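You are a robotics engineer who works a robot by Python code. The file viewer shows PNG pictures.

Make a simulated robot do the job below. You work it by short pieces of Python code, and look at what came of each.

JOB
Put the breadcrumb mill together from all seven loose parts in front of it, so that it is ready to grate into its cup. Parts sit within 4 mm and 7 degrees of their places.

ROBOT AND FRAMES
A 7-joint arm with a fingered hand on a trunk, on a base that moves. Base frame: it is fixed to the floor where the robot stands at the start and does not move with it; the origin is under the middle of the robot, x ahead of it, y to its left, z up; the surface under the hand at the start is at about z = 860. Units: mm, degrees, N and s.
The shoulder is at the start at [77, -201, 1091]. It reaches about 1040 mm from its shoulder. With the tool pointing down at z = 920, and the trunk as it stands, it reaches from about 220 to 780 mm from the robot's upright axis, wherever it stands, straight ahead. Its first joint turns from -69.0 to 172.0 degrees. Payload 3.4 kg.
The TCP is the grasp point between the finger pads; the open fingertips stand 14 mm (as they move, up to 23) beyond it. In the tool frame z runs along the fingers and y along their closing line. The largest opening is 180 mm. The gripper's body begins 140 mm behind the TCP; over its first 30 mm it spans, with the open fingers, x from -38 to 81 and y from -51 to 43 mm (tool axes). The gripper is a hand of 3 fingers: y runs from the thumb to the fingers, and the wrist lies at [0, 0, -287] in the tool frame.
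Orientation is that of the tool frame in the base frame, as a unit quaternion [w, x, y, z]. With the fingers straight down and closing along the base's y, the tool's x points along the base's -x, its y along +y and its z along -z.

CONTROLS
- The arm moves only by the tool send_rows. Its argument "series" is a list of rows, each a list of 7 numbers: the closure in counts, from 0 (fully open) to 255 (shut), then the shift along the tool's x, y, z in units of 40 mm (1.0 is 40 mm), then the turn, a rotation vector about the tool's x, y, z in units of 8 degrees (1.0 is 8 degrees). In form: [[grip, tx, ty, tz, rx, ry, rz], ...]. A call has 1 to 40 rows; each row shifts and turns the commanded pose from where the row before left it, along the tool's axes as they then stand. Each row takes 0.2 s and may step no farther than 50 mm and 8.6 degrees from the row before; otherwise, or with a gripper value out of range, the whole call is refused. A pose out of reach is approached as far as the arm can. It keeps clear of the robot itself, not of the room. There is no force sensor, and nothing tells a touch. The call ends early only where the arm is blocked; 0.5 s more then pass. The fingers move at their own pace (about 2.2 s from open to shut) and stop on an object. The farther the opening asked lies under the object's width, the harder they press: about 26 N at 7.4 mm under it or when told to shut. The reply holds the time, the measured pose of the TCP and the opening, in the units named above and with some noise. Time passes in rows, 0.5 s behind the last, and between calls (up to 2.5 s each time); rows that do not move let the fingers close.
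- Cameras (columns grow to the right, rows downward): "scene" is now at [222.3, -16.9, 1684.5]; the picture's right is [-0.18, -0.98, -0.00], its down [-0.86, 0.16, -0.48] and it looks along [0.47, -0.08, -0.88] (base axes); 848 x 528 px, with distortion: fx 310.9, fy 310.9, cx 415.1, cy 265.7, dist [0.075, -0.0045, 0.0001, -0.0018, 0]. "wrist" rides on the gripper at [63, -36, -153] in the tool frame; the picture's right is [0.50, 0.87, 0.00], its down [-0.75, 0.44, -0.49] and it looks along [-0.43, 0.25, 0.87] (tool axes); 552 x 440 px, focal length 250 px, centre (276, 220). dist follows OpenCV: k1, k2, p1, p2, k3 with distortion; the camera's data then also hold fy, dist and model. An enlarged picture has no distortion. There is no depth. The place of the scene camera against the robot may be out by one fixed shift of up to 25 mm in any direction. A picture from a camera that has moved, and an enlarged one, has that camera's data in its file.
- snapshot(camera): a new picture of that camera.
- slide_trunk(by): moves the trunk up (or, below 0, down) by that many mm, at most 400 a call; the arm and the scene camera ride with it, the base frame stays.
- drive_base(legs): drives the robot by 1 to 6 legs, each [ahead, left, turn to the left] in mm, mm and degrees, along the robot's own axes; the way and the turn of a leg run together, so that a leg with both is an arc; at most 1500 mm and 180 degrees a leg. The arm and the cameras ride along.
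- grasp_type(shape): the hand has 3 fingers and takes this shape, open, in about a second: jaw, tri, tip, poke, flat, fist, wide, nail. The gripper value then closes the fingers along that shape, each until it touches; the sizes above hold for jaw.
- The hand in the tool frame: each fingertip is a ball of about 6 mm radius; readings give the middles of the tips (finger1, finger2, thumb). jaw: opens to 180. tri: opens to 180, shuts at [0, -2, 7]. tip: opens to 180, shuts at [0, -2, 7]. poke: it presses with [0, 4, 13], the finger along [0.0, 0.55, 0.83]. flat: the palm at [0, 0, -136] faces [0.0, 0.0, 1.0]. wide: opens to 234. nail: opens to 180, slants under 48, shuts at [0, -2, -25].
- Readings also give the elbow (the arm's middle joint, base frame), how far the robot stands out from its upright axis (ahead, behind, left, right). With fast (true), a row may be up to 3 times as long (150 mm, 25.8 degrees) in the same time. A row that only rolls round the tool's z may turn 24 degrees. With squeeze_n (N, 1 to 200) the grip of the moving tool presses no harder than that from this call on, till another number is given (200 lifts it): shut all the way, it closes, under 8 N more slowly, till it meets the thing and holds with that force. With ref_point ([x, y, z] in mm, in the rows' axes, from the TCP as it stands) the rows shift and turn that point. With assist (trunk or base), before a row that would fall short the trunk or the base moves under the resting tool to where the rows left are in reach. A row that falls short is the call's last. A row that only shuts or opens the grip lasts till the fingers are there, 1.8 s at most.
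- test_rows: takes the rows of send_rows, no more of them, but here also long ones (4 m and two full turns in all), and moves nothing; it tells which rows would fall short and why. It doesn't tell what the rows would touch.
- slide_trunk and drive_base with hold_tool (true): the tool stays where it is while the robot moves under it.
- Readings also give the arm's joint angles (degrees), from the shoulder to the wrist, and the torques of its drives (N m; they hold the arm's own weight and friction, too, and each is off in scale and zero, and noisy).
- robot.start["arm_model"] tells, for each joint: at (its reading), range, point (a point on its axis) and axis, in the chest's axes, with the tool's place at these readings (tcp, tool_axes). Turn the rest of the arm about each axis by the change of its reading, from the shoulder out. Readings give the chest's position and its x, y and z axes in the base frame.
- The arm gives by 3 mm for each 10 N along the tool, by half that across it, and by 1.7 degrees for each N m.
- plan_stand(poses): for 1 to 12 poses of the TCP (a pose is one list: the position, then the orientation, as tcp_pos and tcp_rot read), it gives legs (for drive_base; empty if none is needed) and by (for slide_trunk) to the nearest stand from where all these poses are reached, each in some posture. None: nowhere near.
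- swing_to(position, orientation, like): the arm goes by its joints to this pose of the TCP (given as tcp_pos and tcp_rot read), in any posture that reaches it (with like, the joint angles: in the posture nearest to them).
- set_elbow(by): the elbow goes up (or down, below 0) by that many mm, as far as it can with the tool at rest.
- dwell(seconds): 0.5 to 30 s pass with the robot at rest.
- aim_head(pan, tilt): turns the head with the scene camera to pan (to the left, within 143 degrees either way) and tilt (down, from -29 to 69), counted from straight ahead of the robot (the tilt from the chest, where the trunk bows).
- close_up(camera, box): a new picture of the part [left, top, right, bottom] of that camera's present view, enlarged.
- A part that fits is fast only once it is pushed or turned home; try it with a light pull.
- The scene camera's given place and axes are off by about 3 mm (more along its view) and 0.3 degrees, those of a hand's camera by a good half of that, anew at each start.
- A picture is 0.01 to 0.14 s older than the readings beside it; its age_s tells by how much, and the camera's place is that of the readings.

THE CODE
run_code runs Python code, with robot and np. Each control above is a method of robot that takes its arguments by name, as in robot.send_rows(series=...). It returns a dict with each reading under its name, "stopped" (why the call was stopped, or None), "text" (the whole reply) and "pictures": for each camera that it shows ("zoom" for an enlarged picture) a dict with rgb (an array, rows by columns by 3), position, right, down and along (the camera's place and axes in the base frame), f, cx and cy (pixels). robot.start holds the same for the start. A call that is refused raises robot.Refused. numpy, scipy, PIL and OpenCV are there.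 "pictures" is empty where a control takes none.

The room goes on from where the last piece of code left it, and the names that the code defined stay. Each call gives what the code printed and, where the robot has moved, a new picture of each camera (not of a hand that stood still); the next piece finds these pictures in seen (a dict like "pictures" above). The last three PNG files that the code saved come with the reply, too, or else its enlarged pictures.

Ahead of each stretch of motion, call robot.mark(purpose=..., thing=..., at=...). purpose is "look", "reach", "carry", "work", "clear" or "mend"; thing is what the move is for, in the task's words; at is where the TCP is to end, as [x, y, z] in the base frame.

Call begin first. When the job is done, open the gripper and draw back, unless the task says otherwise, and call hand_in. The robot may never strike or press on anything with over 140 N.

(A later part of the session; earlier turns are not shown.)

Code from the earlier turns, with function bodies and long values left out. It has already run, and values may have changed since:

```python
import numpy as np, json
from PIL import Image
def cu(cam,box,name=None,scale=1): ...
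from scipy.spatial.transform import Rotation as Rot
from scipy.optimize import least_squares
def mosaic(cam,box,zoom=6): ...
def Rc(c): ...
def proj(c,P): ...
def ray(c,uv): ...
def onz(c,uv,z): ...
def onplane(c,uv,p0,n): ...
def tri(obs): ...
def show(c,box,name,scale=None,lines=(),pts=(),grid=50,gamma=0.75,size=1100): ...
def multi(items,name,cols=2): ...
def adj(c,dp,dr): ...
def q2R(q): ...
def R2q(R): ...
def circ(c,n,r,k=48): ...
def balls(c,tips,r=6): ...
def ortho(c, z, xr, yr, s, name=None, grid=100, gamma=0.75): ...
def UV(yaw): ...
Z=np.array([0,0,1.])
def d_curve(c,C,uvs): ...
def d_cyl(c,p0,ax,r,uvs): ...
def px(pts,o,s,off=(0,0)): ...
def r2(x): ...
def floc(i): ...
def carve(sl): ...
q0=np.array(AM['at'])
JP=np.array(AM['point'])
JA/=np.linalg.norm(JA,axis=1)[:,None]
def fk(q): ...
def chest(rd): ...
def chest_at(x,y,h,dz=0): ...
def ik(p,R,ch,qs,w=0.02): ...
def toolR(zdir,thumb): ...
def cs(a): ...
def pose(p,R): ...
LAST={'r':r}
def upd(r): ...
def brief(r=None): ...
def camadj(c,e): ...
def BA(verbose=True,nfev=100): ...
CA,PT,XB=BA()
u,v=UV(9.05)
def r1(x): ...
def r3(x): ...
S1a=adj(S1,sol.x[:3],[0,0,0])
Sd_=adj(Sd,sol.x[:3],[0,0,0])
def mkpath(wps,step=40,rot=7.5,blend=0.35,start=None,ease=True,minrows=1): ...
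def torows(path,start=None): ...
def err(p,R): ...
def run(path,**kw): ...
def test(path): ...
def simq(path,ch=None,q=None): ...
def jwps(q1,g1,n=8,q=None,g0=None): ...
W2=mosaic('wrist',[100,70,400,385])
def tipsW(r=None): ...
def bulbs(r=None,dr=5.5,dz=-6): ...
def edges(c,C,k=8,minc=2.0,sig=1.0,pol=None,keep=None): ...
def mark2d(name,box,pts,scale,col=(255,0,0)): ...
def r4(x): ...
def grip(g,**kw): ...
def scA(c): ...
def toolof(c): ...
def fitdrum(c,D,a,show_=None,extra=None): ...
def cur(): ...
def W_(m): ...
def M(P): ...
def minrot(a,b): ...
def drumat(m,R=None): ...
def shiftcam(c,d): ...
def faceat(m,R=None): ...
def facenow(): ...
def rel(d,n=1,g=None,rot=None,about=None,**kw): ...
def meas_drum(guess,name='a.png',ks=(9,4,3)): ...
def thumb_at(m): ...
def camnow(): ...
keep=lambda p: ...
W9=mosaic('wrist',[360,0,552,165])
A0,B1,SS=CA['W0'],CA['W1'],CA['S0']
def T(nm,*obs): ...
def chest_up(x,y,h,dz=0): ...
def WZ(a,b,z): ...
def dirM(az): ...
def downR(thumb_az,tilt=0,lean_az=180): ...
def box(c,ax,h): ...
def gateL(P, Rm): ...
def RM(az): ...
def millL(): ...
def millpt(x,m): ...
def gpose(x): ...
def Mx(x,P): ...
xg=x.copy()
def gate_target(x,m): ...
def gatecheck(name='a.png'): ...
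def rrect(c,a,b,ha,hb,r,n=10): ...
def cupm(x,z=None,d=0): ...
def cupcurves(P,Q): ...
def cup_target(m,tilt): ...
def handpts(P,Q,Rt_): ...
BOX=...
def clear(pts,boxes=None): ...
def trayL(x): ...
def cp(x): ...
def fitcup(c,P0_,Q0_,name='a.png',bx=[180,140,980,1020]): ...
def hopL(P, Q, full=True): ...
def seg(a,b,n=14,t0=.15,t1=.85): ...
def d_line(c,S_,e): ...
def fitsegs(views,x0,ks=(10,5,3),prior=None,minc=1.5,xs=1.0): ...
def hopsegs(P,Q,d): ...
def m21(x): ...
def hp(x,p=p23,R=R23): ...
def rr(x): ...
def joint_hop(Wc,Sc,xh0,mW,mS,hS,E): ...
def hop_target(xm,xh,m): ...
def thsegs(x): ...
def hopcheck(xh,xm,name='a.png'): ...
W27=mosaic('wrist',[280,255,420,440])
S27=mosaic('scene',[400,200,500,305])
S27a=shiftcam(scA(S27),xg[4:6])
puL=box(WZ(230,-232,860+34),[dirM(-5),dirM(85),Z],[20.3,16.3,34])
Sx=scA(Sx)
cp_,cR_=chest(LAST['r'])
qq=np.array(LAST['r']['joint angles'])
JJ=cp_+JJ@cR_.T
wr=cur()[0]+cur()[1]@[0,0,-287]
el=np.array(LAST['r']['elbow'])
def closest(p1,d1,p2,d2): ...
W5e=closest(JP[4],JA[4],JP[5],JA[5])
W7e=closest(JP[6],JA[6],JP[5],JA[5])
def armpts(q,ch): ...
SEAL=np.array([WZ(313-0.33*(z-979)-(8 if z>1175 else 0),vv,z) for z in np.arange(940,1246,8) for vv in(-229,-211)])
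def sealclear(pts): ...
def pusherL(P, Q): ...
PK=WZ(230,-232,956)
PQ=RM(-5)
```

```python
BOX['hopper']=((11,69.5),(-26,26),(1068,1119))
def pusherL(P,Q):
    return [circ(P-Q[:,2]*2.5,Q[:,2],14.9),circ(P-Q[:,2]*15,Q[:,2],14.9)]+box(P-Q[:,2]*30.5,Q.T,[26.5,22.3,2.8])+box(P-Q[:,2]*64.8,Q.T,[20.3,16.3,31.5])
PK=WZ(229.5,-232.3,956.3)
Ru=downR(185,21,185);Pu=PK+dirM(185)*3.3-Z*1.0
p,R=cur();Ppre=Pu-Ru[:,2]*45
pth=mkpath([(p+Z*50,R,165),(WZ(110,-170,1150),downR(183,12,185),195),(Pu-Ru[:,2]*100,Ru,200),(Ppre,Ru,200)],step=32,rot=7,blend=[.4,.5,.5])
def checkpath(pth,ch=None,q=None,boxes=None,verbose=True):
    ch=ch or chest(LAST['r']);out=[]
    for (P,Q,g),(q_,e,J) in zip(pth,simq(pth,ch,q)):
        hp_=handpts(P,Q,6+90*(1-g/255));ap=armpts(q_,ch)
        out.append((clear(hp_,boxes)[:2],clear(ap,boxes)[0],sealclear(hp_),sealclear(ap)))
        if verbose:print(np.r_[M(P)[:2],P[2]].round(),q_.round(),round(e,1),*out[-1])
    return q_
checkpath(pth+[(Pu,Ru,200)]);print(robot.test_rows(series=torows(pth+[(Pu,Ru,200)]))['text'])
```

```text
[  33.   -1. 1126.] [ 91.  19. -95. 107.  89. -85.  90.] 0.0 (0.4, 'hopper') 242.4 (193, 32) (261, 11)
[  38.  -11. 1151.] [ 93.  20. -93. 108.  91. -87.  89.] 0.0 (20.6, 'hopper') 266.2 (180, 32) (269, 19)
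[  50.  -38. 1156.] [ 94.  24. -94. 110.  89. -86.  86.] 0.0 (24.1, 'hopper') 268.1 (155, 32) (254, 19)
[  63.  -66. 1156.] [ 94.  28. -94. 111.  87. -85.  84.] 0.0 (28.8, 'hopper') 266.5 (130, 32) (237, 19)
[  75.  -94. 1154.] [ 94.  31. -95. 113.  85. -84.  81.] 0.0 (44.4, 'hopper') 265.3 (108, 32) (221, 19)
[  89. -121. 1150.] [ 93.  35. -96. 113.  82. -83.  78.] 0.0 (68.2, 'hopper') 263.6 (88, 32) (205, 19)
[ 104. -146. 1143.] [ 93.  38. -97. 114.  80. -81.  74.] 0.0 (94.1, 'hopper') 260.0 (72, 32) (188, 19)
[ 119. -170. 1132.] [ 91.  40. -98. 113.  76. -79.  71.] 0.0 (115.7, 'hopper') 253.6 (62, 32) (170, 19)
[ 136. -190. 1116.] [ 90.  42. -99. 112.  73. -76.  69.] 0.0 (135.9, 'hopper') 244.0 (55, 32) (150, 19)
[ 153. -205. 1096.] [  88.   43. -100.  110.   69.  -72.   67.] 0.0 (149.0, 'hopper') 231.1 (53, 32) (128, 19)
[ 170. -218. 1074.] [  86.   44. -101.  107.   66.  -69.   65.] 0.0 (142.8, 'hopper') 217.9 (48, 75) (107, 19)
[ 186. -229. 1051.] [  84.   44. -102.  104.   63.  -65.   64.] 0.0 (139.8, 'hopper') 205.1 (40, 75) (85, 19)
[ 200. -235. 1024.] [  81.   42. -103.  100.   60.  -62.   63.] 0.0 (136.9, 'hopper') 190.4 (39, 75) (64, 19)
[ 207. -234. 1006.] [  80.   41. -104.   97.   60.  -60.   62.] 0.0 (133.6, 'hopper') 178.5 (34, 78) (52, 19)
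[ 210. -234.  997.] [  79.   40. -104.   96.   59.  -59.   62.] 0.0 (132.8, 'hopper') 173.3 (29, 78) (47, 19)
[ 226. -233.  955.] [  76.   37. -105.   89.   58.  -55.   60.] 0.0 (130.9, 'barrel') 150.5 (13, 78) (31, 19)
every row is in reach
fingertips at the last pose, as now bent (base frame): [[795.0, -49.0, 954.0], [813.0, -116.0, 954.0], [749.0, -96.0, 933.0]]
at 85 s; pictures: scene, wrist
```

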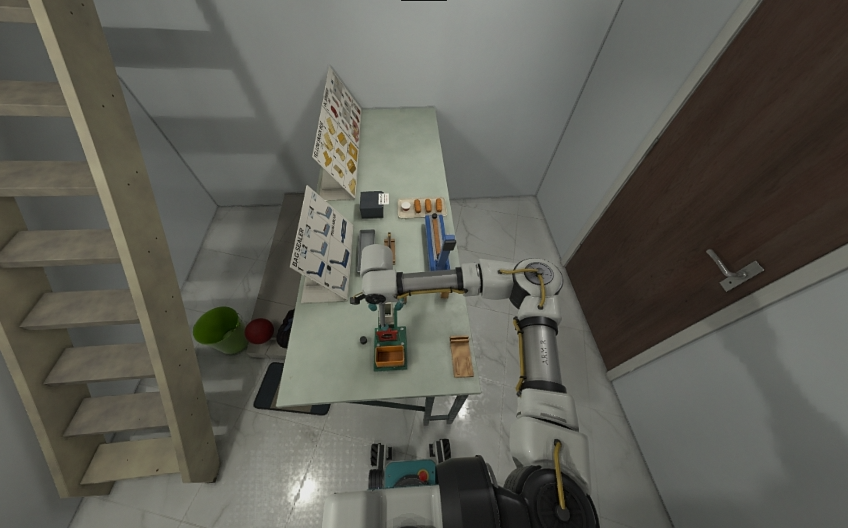

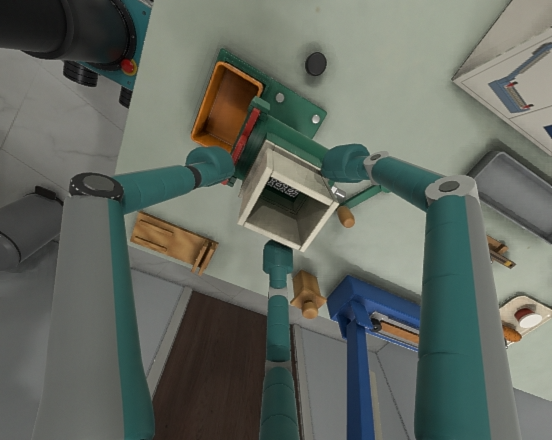

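```python
robot.mark(purpose='reach',thing='pusher',at=[float(a) for a in Pu])
run(pth)
W28=mosaic('wrist',[200,70,370,250]);S28=mosaic('scene',[335,200,520,375],zoom=5);S28['head']=8.9;S28a=shiftcam(scA(S28),xg[4:6]*5/6)
show(W28,[0,0,1020,1080],'a.png',lines=pusherL(PK,PQ)+balls(W28,tipsW()),size=1080,grid=50)
show(S28a,[0,0,925,875],'b.png',size=1100,grid=0,lines=hopL(WZ(40,0,1119),RM(90))[:1])
print(sealclear(armpts(np.array(LAST['r']['joint angles']),chest(LAST['r']))))
```

```text
15 rows; err pos(u,v,z) [-0.27  0.53  0.31] rot(u,v,z) [0.04 0.05 0.14]
t 88.1 tcp [765.8, -91.3, 997.0] [0.111, 0.605, 0.775, 0.144] w 38.7 
 tips [[22.6, 13.1, 6.2], [-22.6, 12.9, 8.2], [0.0, -25.8, 8.3]] 
 q [78.8, 40.9, -102.4, 97.7, 58.7, -60.8, 62.4] tau [32.09, 0.21, 9.91, 1.52, -0.67, 0.09, -0.03] 
 elbow [447.0, -396.8, 1363.4] base [60.0, -21.0, 8.9] chest [68.3, -28.8, 1430.2] [-535.0, 7.0]
(51, 19)
at 88 s; pictures: scene, wrist, a.png, b.png
```

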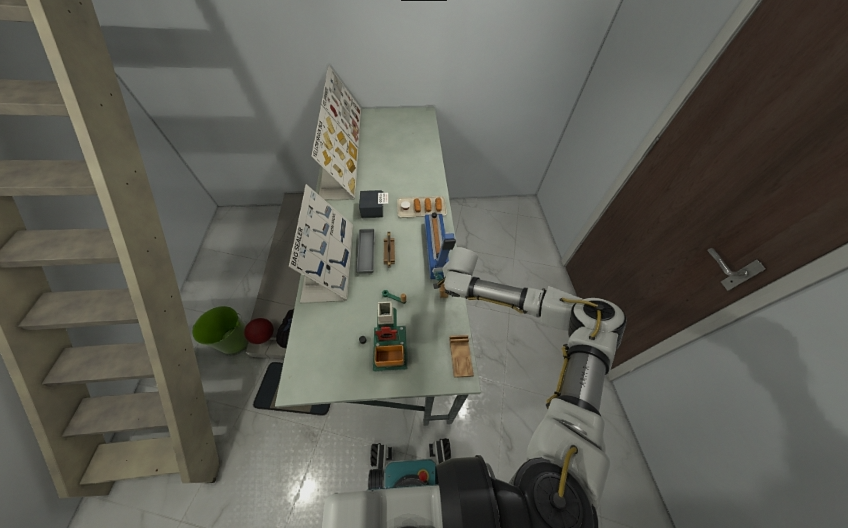

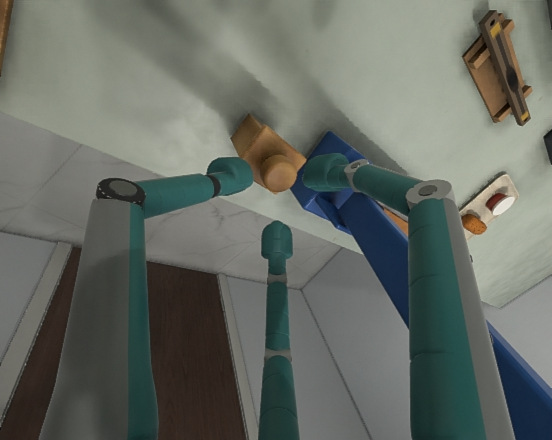

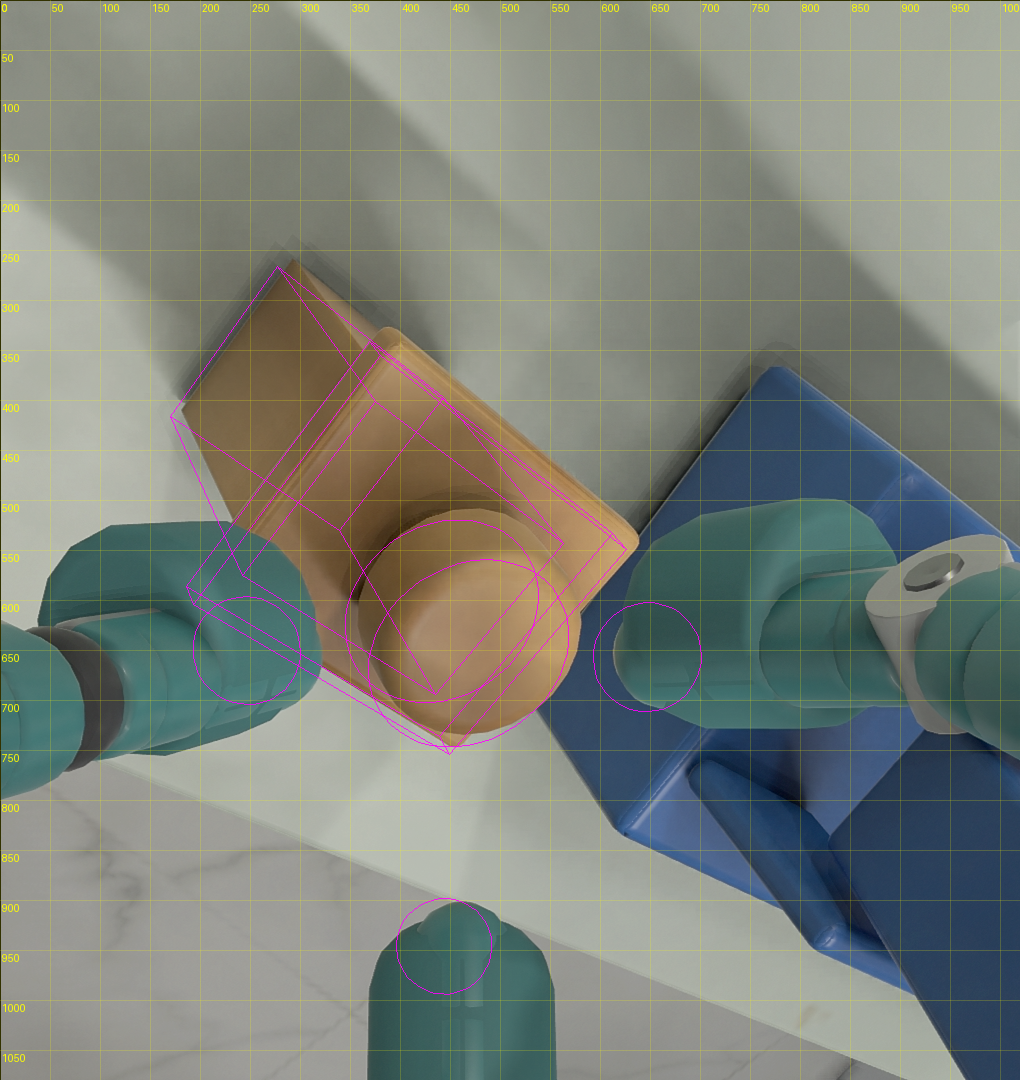

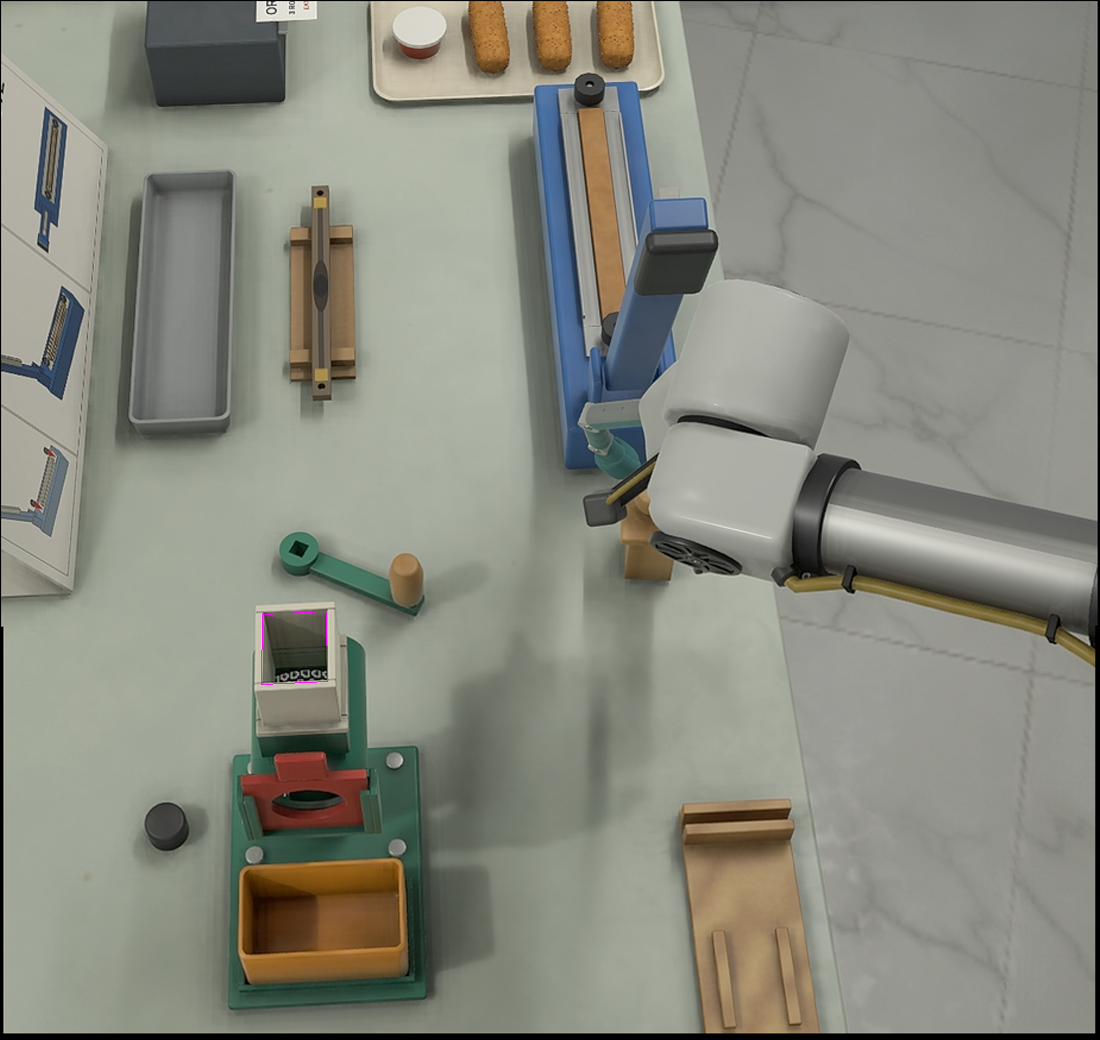

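```python
import inspect
brief()
print(LAST['cmd'])
```

```text
t 88.1 tcp [765.8, -91.3, 997.0] [0.111, 0.605, 0.775, 0.144] w 38.7 
 tips [[22.6, 13.1, 6.2], [-22.6, 12.9, 8.2], [0.0, -25.8, 8.3]] 
 q [78.8, 40.9, -102.4, 97.7, 58.7, -60.8, 62.4] tau [32.09, 0.21, 9.91, 1.52, -0.67, 0.09, -0.03] 
 elbow [447.0, -396.8, 1363.4] base [60.0, -21.0, 8.9] chest [68.3, -28.8, 1430.2] [-535.0, 7.0]
(array([767.32, -91.26, 997.31]), array([[-0.24,  0.91,  0.35],
       [ 0.97,  0.23,  0.09],
       [-0.  ,  0.36, -0.93]]))
at 88 s; pictures: none, as the robot has not moved
```

```python
W29=mosaic('wrist',[100,60,460,400],3)
p,R=toolof(W29);print(M(p),p,R2q(R))
tp=[p+R@np.array(t) for t in LAST['r']['fingertips']]
show(W29,[0,0,W29['rgb'].shape[1],W29['rgb'].shape[0]],'a.png',lines=pusherL(PK,PQ)+[(b,(0,255,0,255)) for b in balls(W29,tp)],grid=100)
q=proj(W29,PK);print(q)
sn=robot.snapshot(camera='scene')['pictures']['scene']
Image.fromarray(sn['rgb']).resize((1272,792)).save('b.png')
```

```text
[ 209.87 -233.47  -12.54] [766.97 -90.78 997.62] [0.1114098308193717, 0.6041660000083123, 0.7758274311992436, 0.14374662093259122]
[[537.92 363.06]]
at 88 s; pictures: a.png, b.png
```

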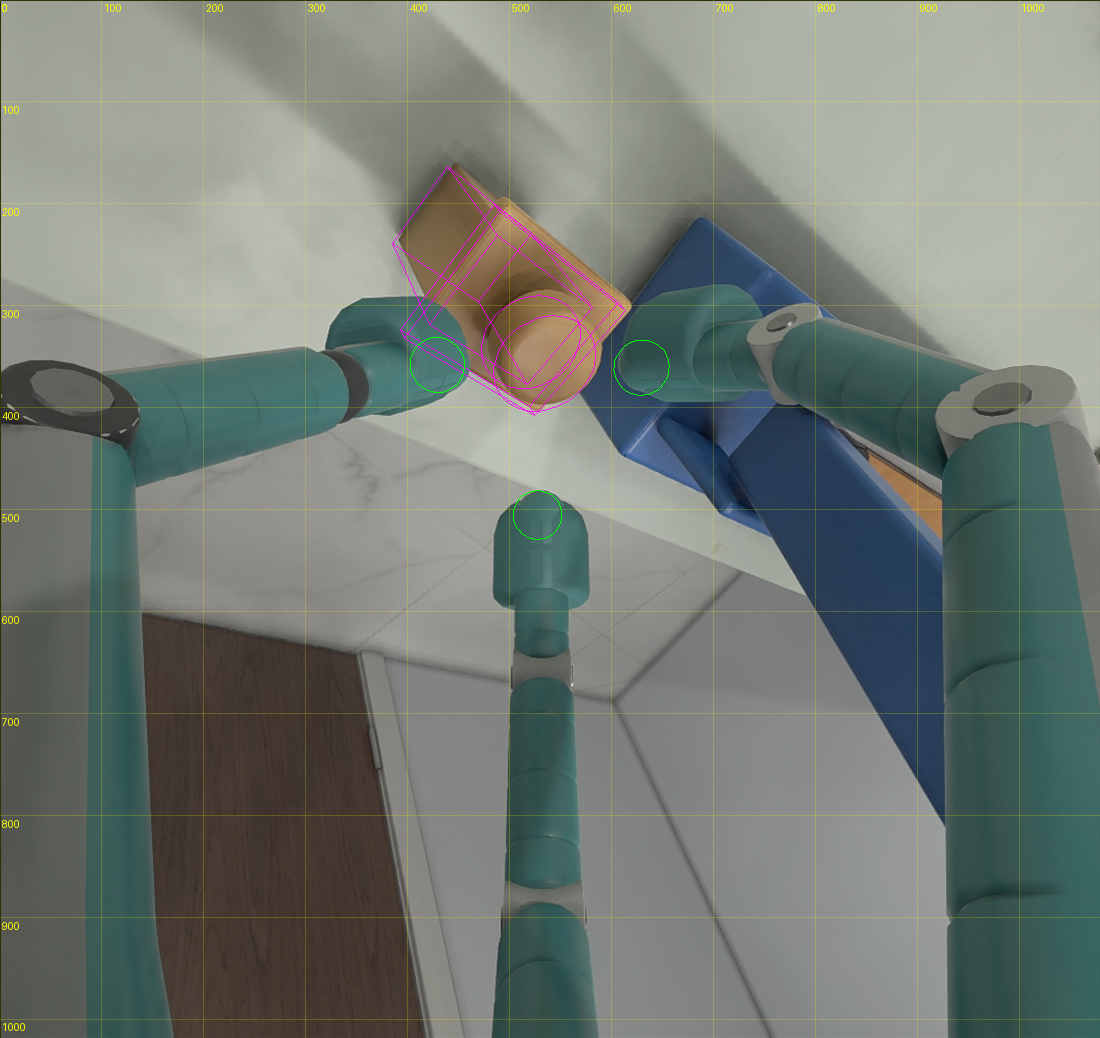

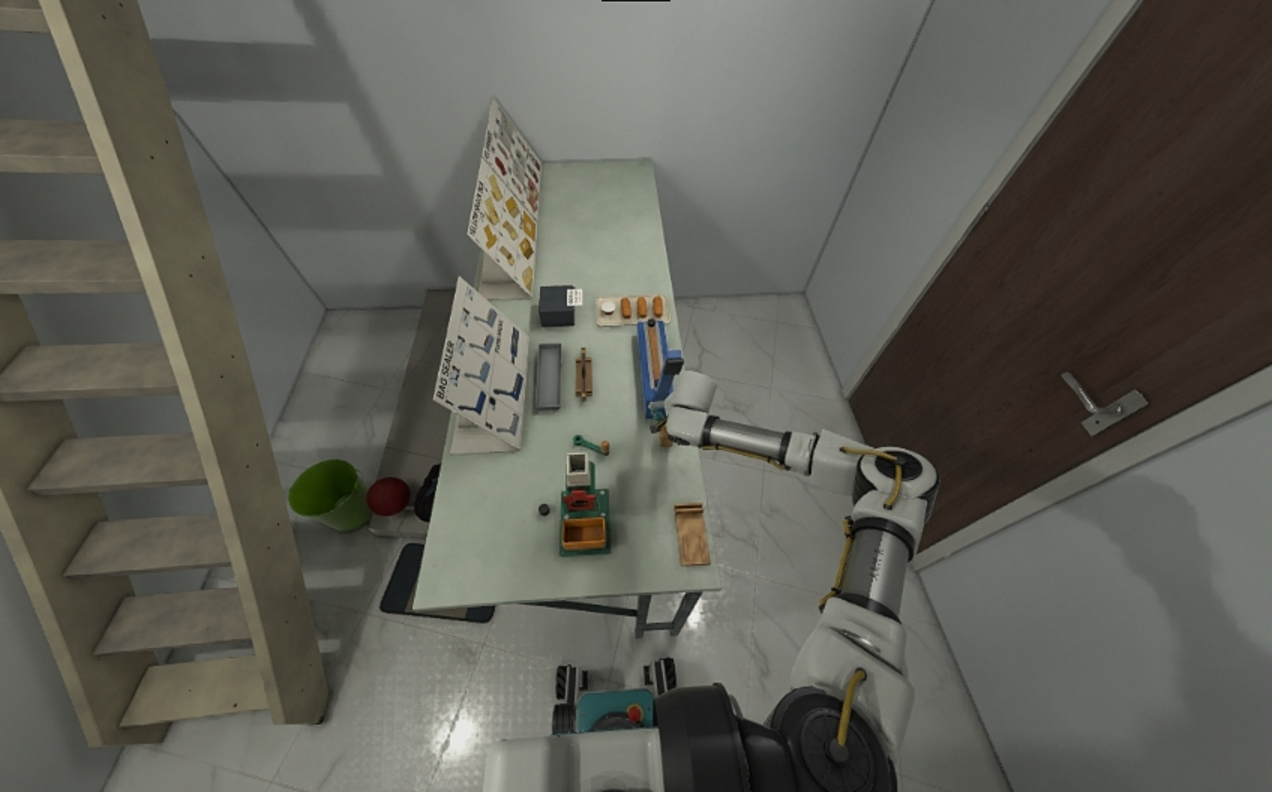

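```python
W30=mosaic('wrist',[200,100,330,240],6)
print(W30['rgb'].shape, toolof(W30)[0])
for du,dv in [(0.8,1.8)]:
    PK2=PK+u*du+v*dv
    show(W30,[0,0,W30['rgb'].shape[1],W30['rgb'].shape[0]],'a.png',lines=pusherL(PK2,PQ),grid=100)
show(W30,[0,0,W30['rgb'].shape[1],W30['rgb'].shape[0]],'b.png',grid=100)
```

```text
(840, 780, 3) [766.97 -90.78 997.62]
at 88 s; pictures: a.png, b.png
```

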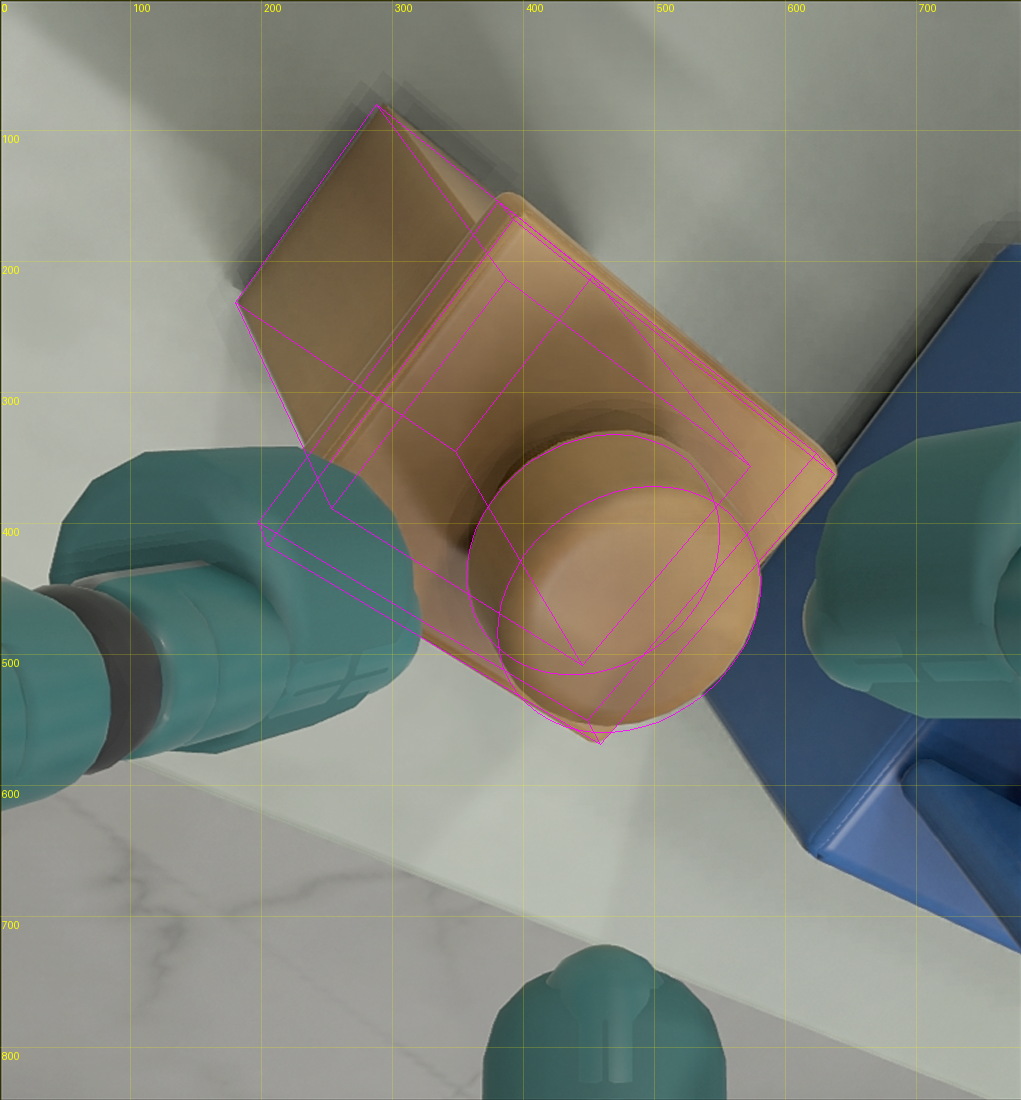

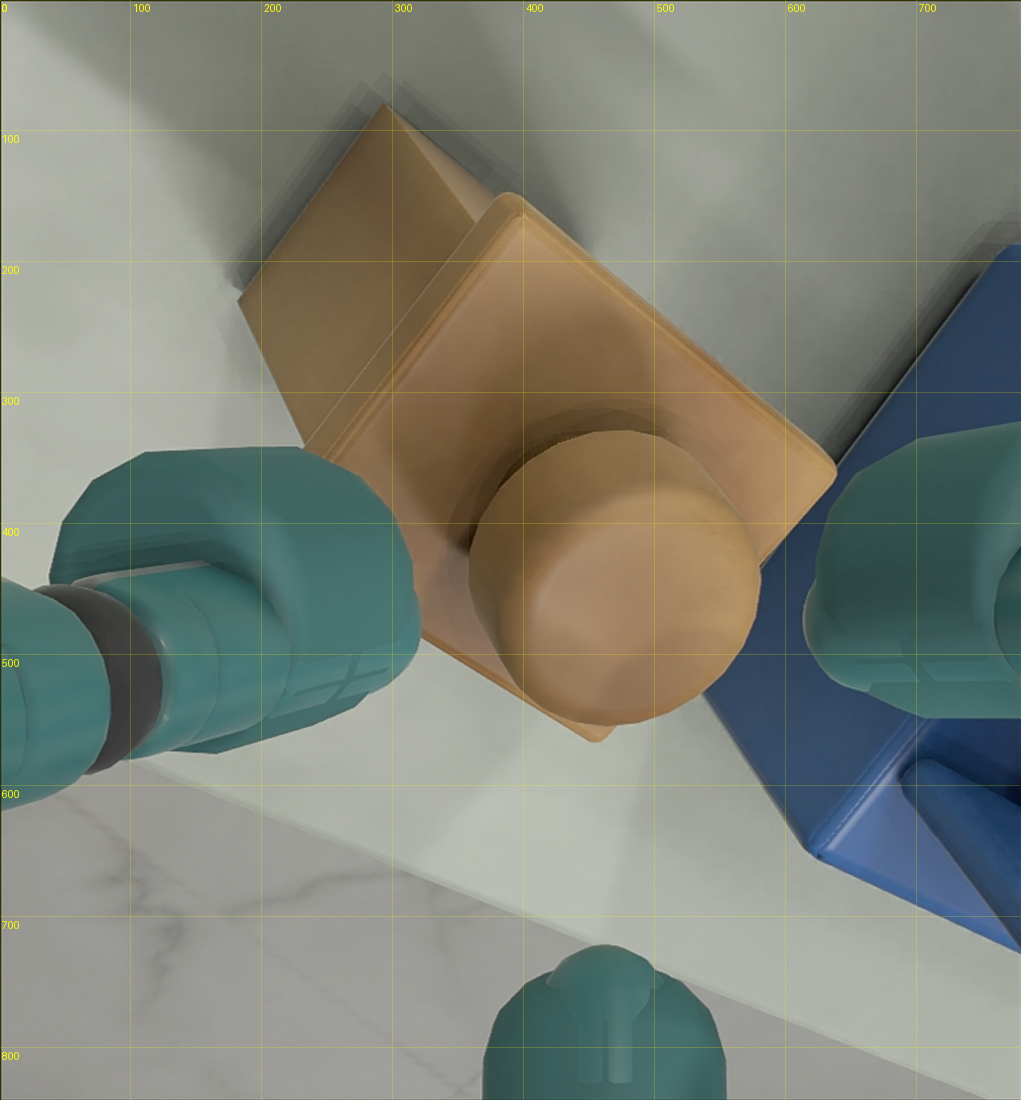

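```python
PK=PK2
Pu=PK+dirM(185)*3.3-Z*2.3
robot.mark(purpose='reach',thing='pusher',at=[float(a) for a in Pu])
pth=mkpath([(Pu,Ru,200)],step=18,minrows=4)
checkpath(pth)
pth=pth+[(Pu,Ru,200),(Pu,Ru,255)]
r=run(pth,squeeze_n=14)
W31=mosaic('wrist',[180,100,380,300],4)
show(W31,[0,0,W31['rgb'].shape[1],W31['rgb'].shape[0]],'a.png',lines=pusherL(PK,PQ),grid=100)
```

```text
[ 213. -233.  991.] [  78.   40. -103.   96.   59.  -60.   62.] 0.0 (132.2, 'hopper') 169.0 (25, 78) (43, 19)
[ 217. -232.  978.] [  77.   39. -103.   93.   59.  -59.   61.] 0.0 (132.3, 'hopper') 161.6 (19, 78) (37, 19)
[ 222. -232.  966.] [  76.   38. -103.   91.   58.  -57.   61.] 0.0 (133.0, 'barrel') 154.5 (15, 78) (33, 19)
[ 226. -231.  958.] [  76.   37. -103.   90.   58.  -57.   61.] 0.0 (130.2, 'barrel') 150.2 (13, 78) (31, 19)
[ 227. -231.  954.] [  75.   37. -103.   89.   58.  -56.   60.] 0.0 (129.0, 'barrel') 148.3 (12, 78) (30, 19)
7 rows; err pos(u,v,z) [-1.48 -2.11 -2.26] rot(u,v,z) [-0.13  0.26 -0.32]
t 90.6 tcp [782.3, -85.9, 951.4] [0.113, 0.607, 0.774, 0.141] w 25.8 
 tips [[16.6, 10.4, 7.2], [-15.5, 9.5, 6.3], [0.0, -17.1, 5.9]] 
 q [75.4, 36.8, -103.9, 89.9, 57.4, -56.6, 61.6] tau [33.69, 0.23, 10.54, 2.27, -0.65, -0.03, -0.12] 
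 elbow [456.7, -371.9, 1344.2] base [60.0, -21.0, 8.9] chest [67.5, -28.2, 1432.5] [-535.0, 7.0]
at 91 s; pictures: scene, wrist, a.png
```

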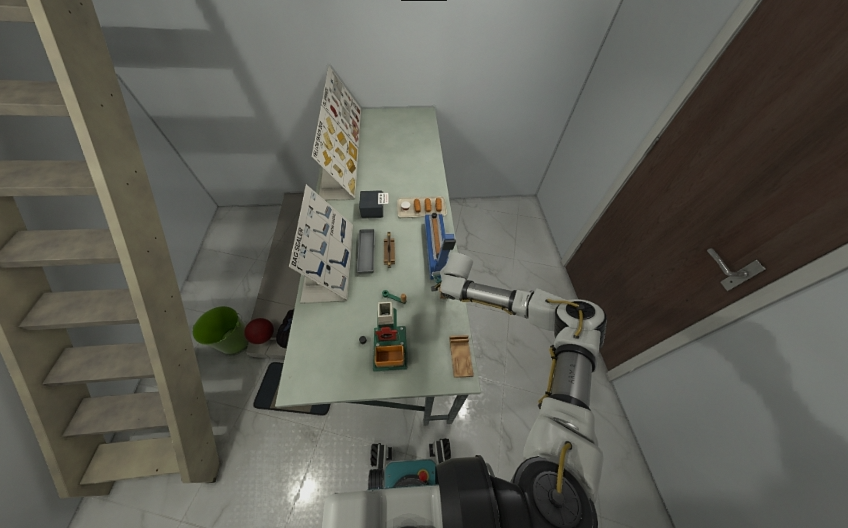

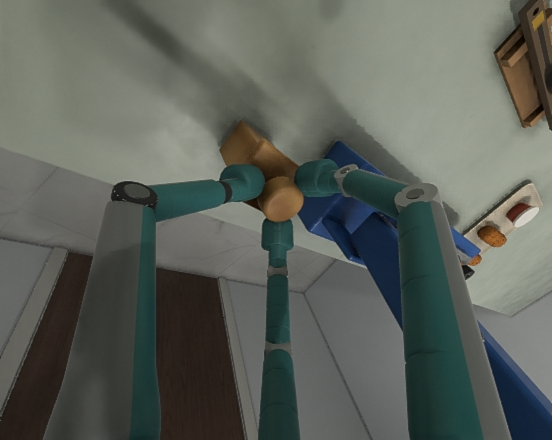

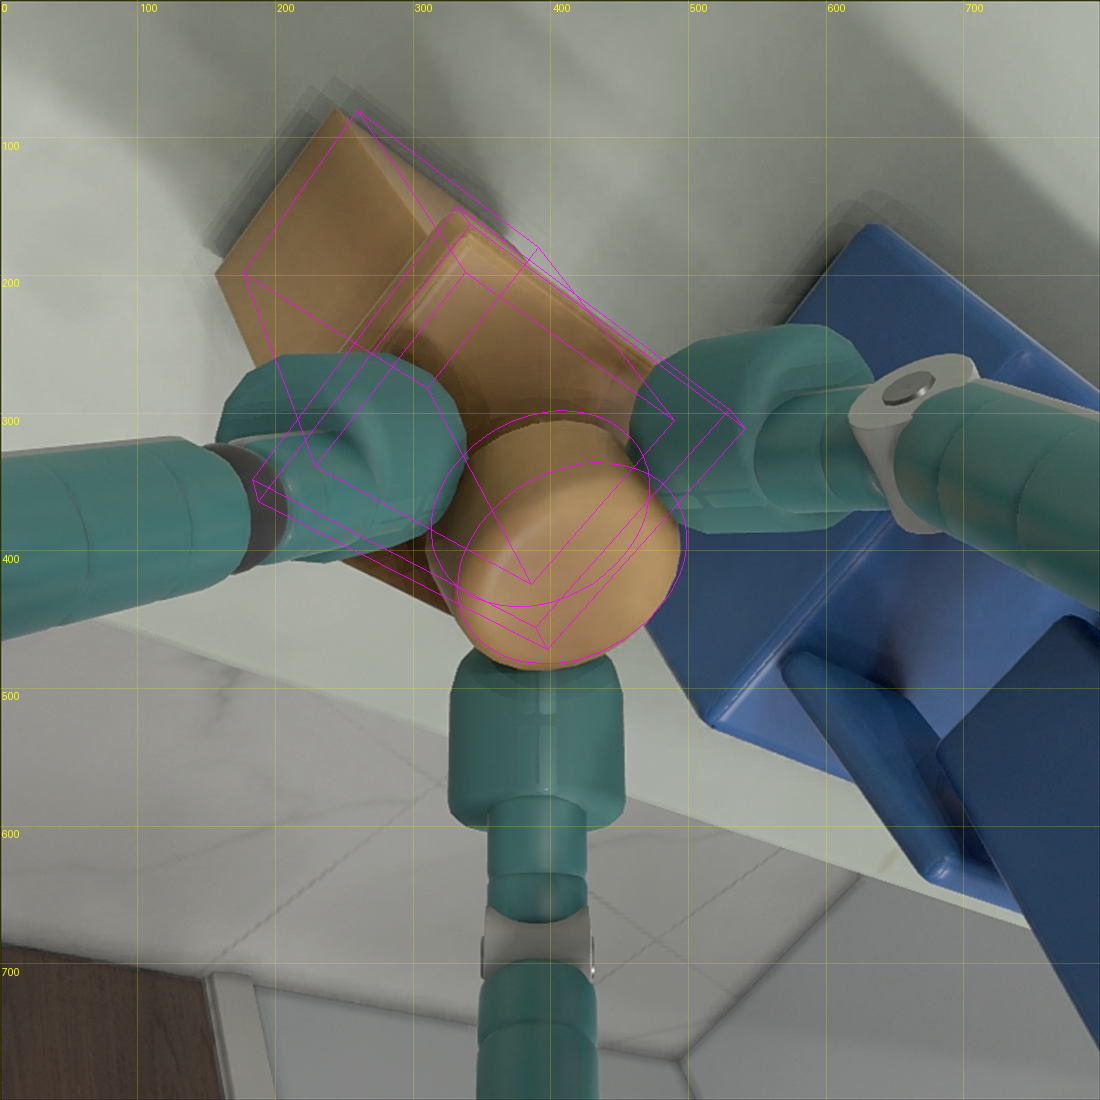

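```python
p,R=cur()
robot.mark(purpose='carry',thing='pusher',at=[float(a) for a in WZ(37,0,1230)])
pth=[(p+Z*dz-u*du,R,255) for du,dz in [(1,4),(5,12),(13,26),(24,44)]]
checkpath(pth)
r=run(pth)
W32=mosaic('wrist',[180,100,380,300],4)
p2,R2=toolof(W32)
T_=lambda P:p2+R2@R.T@(P-p)
show(W32,[0,0,W32['rgb'].shape[1],W32['rgb'].shape[0]],'a.png',lines=pusherL(T_(PK),R2@R.T@PQ),grid=100)
```

```text
[ 225. -233.  956.] [  76.   37. -104.   89.   58.  -56.   61.] 0.0 (130.5, 'barrel') 150.1 (13, 78) (31, 19)
[ 221. -233.  964.] [  76.   38. -104.   91.   58.  -57.   61.] 0.0 (132.5, 'barrel') 154.0 (16, 78) (34, 19)
[ 213. -233.  978.] [  77.   39. -103.   94.   58.  -59.   62.] 0.0 (130.7, 'hopper') 161.3 (23, 78) (41, 19)
[ 202. -233.  996.] [  79.   41. -103.   98.   58.  -61.   63.] 0.0 (129.0, 'hopper') 171.7 (36, 78) (54, 19)
4 rows; err pos(u,v,z) [ 1.38 -0.73 -0.22] rot(u,v,z) [-0.18 -0.    0.01]
t 92.0 tcp [760.6, -90.3, 995.3] [0.113, 0.607, 0.774, 0.141] w 25.2 
 tips [[16.6, 10.4, 7.2], [-15.5, 9.5, 6.3], [-0.2, -15.1, 5.8]] 
 q [78.1, 41.0, -102.2, 98.7, 57.7, -61.6, 63.7] tau [33.88, 0.02, 10.94, 1.39, -0.62, 0.03, -0.14] 
 elbow [448.8, -393.4, 1364.2] base [60.0, -21.0, 8.9] chest [67.6, -28.4, 1432.5] [-539.0, 3.0]
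at 92 s; pictures: scene, wrist, a.png
```

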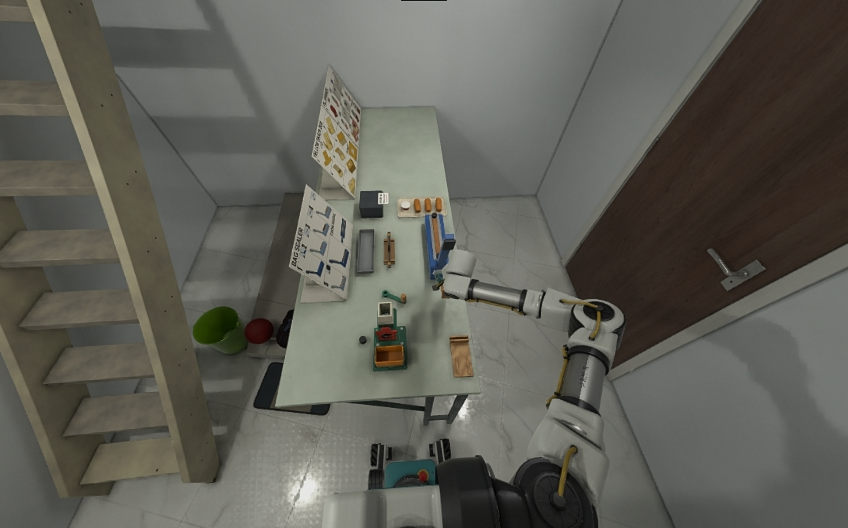

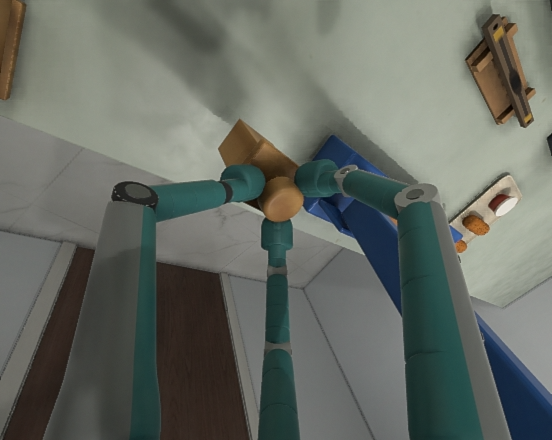

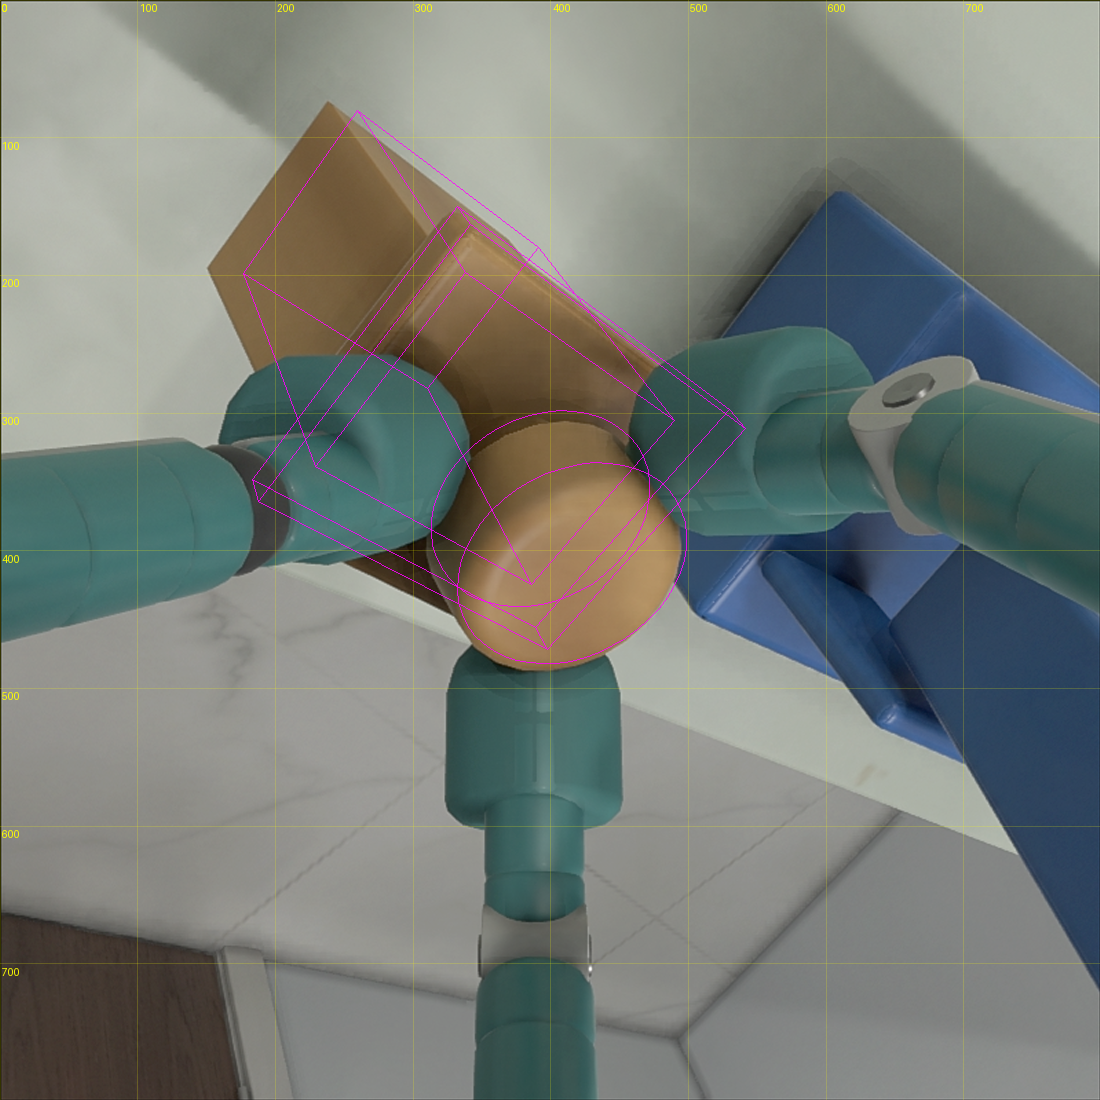

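```python
P0_,Q0_=T_(PK),R2@R.T@PQ
def pp(x): return P0_+x[:3],Rot.from_rotvec(np.radians(x[3:6])).as_matrix()@Q0_
s_=1.375
def ptsres(x,c=W32):
    P,Q=pp(x);L=lambda a,b,z:P+Q@[a,b,z]
    o=[(proj(c,L(-20.3,16.3,-96.3))[0]-np.array([328,101])/s_),(proj(c,L(-20.3,-16.3,-96.3))[0]-np.array([207,269])/s_)]
    o.append(d_line(c,np.array([L(-20.3,16.3,-96.3),L(-20.3,16.3,-33)]),np.array([[424,231]])/s_))
    o.append(d_line(c,np.array([L(-20.3,16.3,-96.3),L(20.3,16.3,-96.3)]),np.array([[460,205]])/s_))
    o.append(d_line(c,np.array([L(-20.3,-16.3,-96.3),L(-20.3,-16.3,-33)]),np.array([[256,365]])/s_))
    o.append(d_line(c,np.array([L(-26.5,-22.3,-33.3),L(-26.5,22.3,-33.3)]),np.array([[337,352],[438,222]])/s_)*.5)
    o.append(d_curve(c,circ(L(0,0,-2.5),Q[:,2],14.9),np.array([[682,555],[650,630],[550,669],[490,650]])/s_))
    o.append(d_curve(c,circ(L(0,0,-15),Q[:,2],14.9),np.array([[560,421],[500,440],[428,550],[615,436]])/s_))
    return np.concatenate(o+[x[:3]/4,x[3:]/6])
s=least_squares(ptsres,np.zeros(6));print(s.x.round(2),s.fun.round(1))
Pf,Qf=pp(s.x);print('axes in mill frame',(RM(0).T@Qf).round(3),np.degrees(Rot.from_matrix(RM(0).T@Qf).as_rotvec()).round(1))
PH=R2.T@(Pf-p2);QH=R2.T@Qf;print(PH)
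show(W32,[0,0,800,800],'a.png',lines=pusherL(Pf,Qf),grid=100)
```

```text
[ 0.85 -0.47  1.   -1.16  3.93 -1.13] [-1.   0.9  1.1 -1.  -0.3  0.3 -1.  -2.9 -2.7 -2.5  4.3 -1.3 -4.2 -0.9 -1.6  1.7 -1.5  0.2 -0.1  0.3 -0.2  0.7 -0.2]
axes in mill frame [[ 0.99  0.11  0.07]
 [-0.11  0.99  0.01]
 [-0.07 -0.02  1.  ]] [-0.9  4.  -6.1]
[ 1.32  7.26 -3.2 ]
at 92 s; pictures: a.png
```

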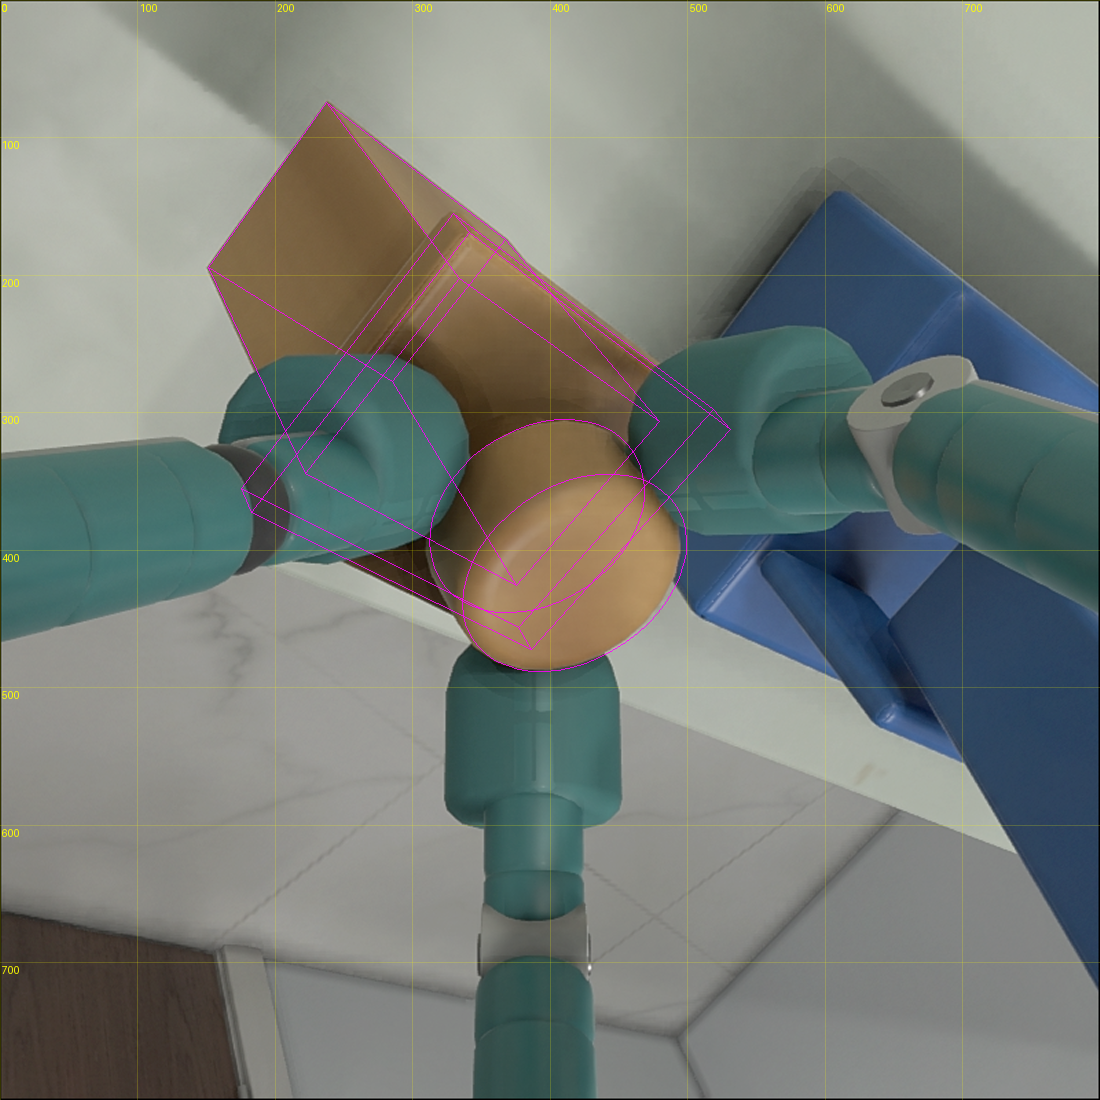

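```python
Rt_=RM(0)@QH.T;Kt=WZ(40,0,1119+96.3+9);Pt_=Kt-Rt_@PH
print(M(Pt_),Pt_,np.degrees(np.arccos(-Rt_[2,2])))
p,R=cur()
pth=mkpath([(WZ(140,-215,1120),R,255),(WZ(55,-70,1252),Rt_,255),(Pt_+Z*14,Rt_,255),(Pt_,Rt_,255)],step=36,blend=[.45,.45,.45])
checkpath(pth)
for P,Q,g in pth: 
    b=P+Q@(PH+QH@[0,0,-96.3]);print(np.r_[M(b)[:2],b[2]].round(),end=' ')
test(pth)
```

```text
[ 35.1   -2.28 208.19] [ 558.01  110.04 1218.35] 24.835560684629435
[ 195. -231. 1012.] [  79.   42. -102.  101.   59.  -63.   64.] 0.0 (128.3, 'hopper') 179.4 (46, 78) (64, 19)
[ 179. -227. 1042.] [  82.   44. -101.  106.   60.  -66.   65.] 0.0 (131.9, 'hopper') 196.4 (51, 75) (89, 19)
[ 164. -222. 1072.] [  84.   45. -100.  110.   61.  -70.   67.] 0.0 (142.3, 'hopper') 215.5 (59, 75) (117, 19)
[ 149. -212. 1101.] [ 86.  46. -99. 115.  63. -73.  69.] 0.0 (153.1, 'hopper') 233.3 (64, 32) (146, 19)
[ 134. -196. 1127.] [ 88.  46. -98. 118.  64. -75.  71.] 0.0 (149.3, 'hopper') 249.3 (67, 32) (175, 19)
[ 119. -177. 1152.] [ 90.  45. -97. 121.  66. -78.  73.] 0.0 (135.0, 'hopper') 264.2 (74, 32) (204, 19)
[ 105. -156. 1174.] [ 92.  44. -95. 124.  67. -80.  76.] 0.0 (125.1, 'hopper') 278.6 (86, 37) (232, 19)
[  92. -133. 1195.] [ 94.  42. -94. 126.  69. -82.  78.] 0.0 (114.3, 'hopper') 293.3 (102, 41) (260, 19)
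[  78. -109. 1215.] [ 96.  39. -93. 128.  71. -84.  81.] 0.0 (110.2, 'hopper') 308.8 (123, 41) (289, 19)
[  64.  -83. 1233.] [ 97.  36. -92. 129.  72. -86.  84.] 0.0 (111.4, 'hopper') 323.2 (150, 41) (317, 19)
[  51.  -54. 1244.] [ 98.  32. -91. 129.  73. -87.  87.] 0.0 (111.4, 'hopper') 332.9 (179, 41) (343, 19)
[  41.  -22. 1238.] [ 98.  28. -91. 128.  72. -88.  91.] 0.0 (101.8, 'hopper') 327.6 (207, 41) (336, 10)
[  35.   -3. 1228.] [ 97.  25. -92. 128.  71. -88.  93.] 0.0 (92.2, 'hopper') 319.9 (223, 41) (328, 9)
[  35.   -2. 1218.] [ 96.  25. -93. 128.  70. -87.  93.] 0.0 (82.2, 'hopper') 310.9 (224, 41) (322, 9)
[ 193. -230.  922.] [ 178. -226.  952.] [ 163. -221.  982.] [ 148. -211. 1011.] [ 133. -196. 1037.] [ 120. -176. 1061.] [ 107. -154. 1083.] [  94. -131. 1105.] [  81. -107. 1125.] [  68.  -81. 1142.] [  56.  -52. 1154.] [  46.  -20. 1148.] [  40.   -1. 1138.] [  40.   -0. 1128.] 14 rows: every row is in reach
fingertips at the last pose, as now bent (base frame): [[562.0, 131.0, 1217.0], [572.0, 100.0, 1217.0], [545.0, 107.0, 1207.0]]
at 92 s; pictures: scene, wrist
```

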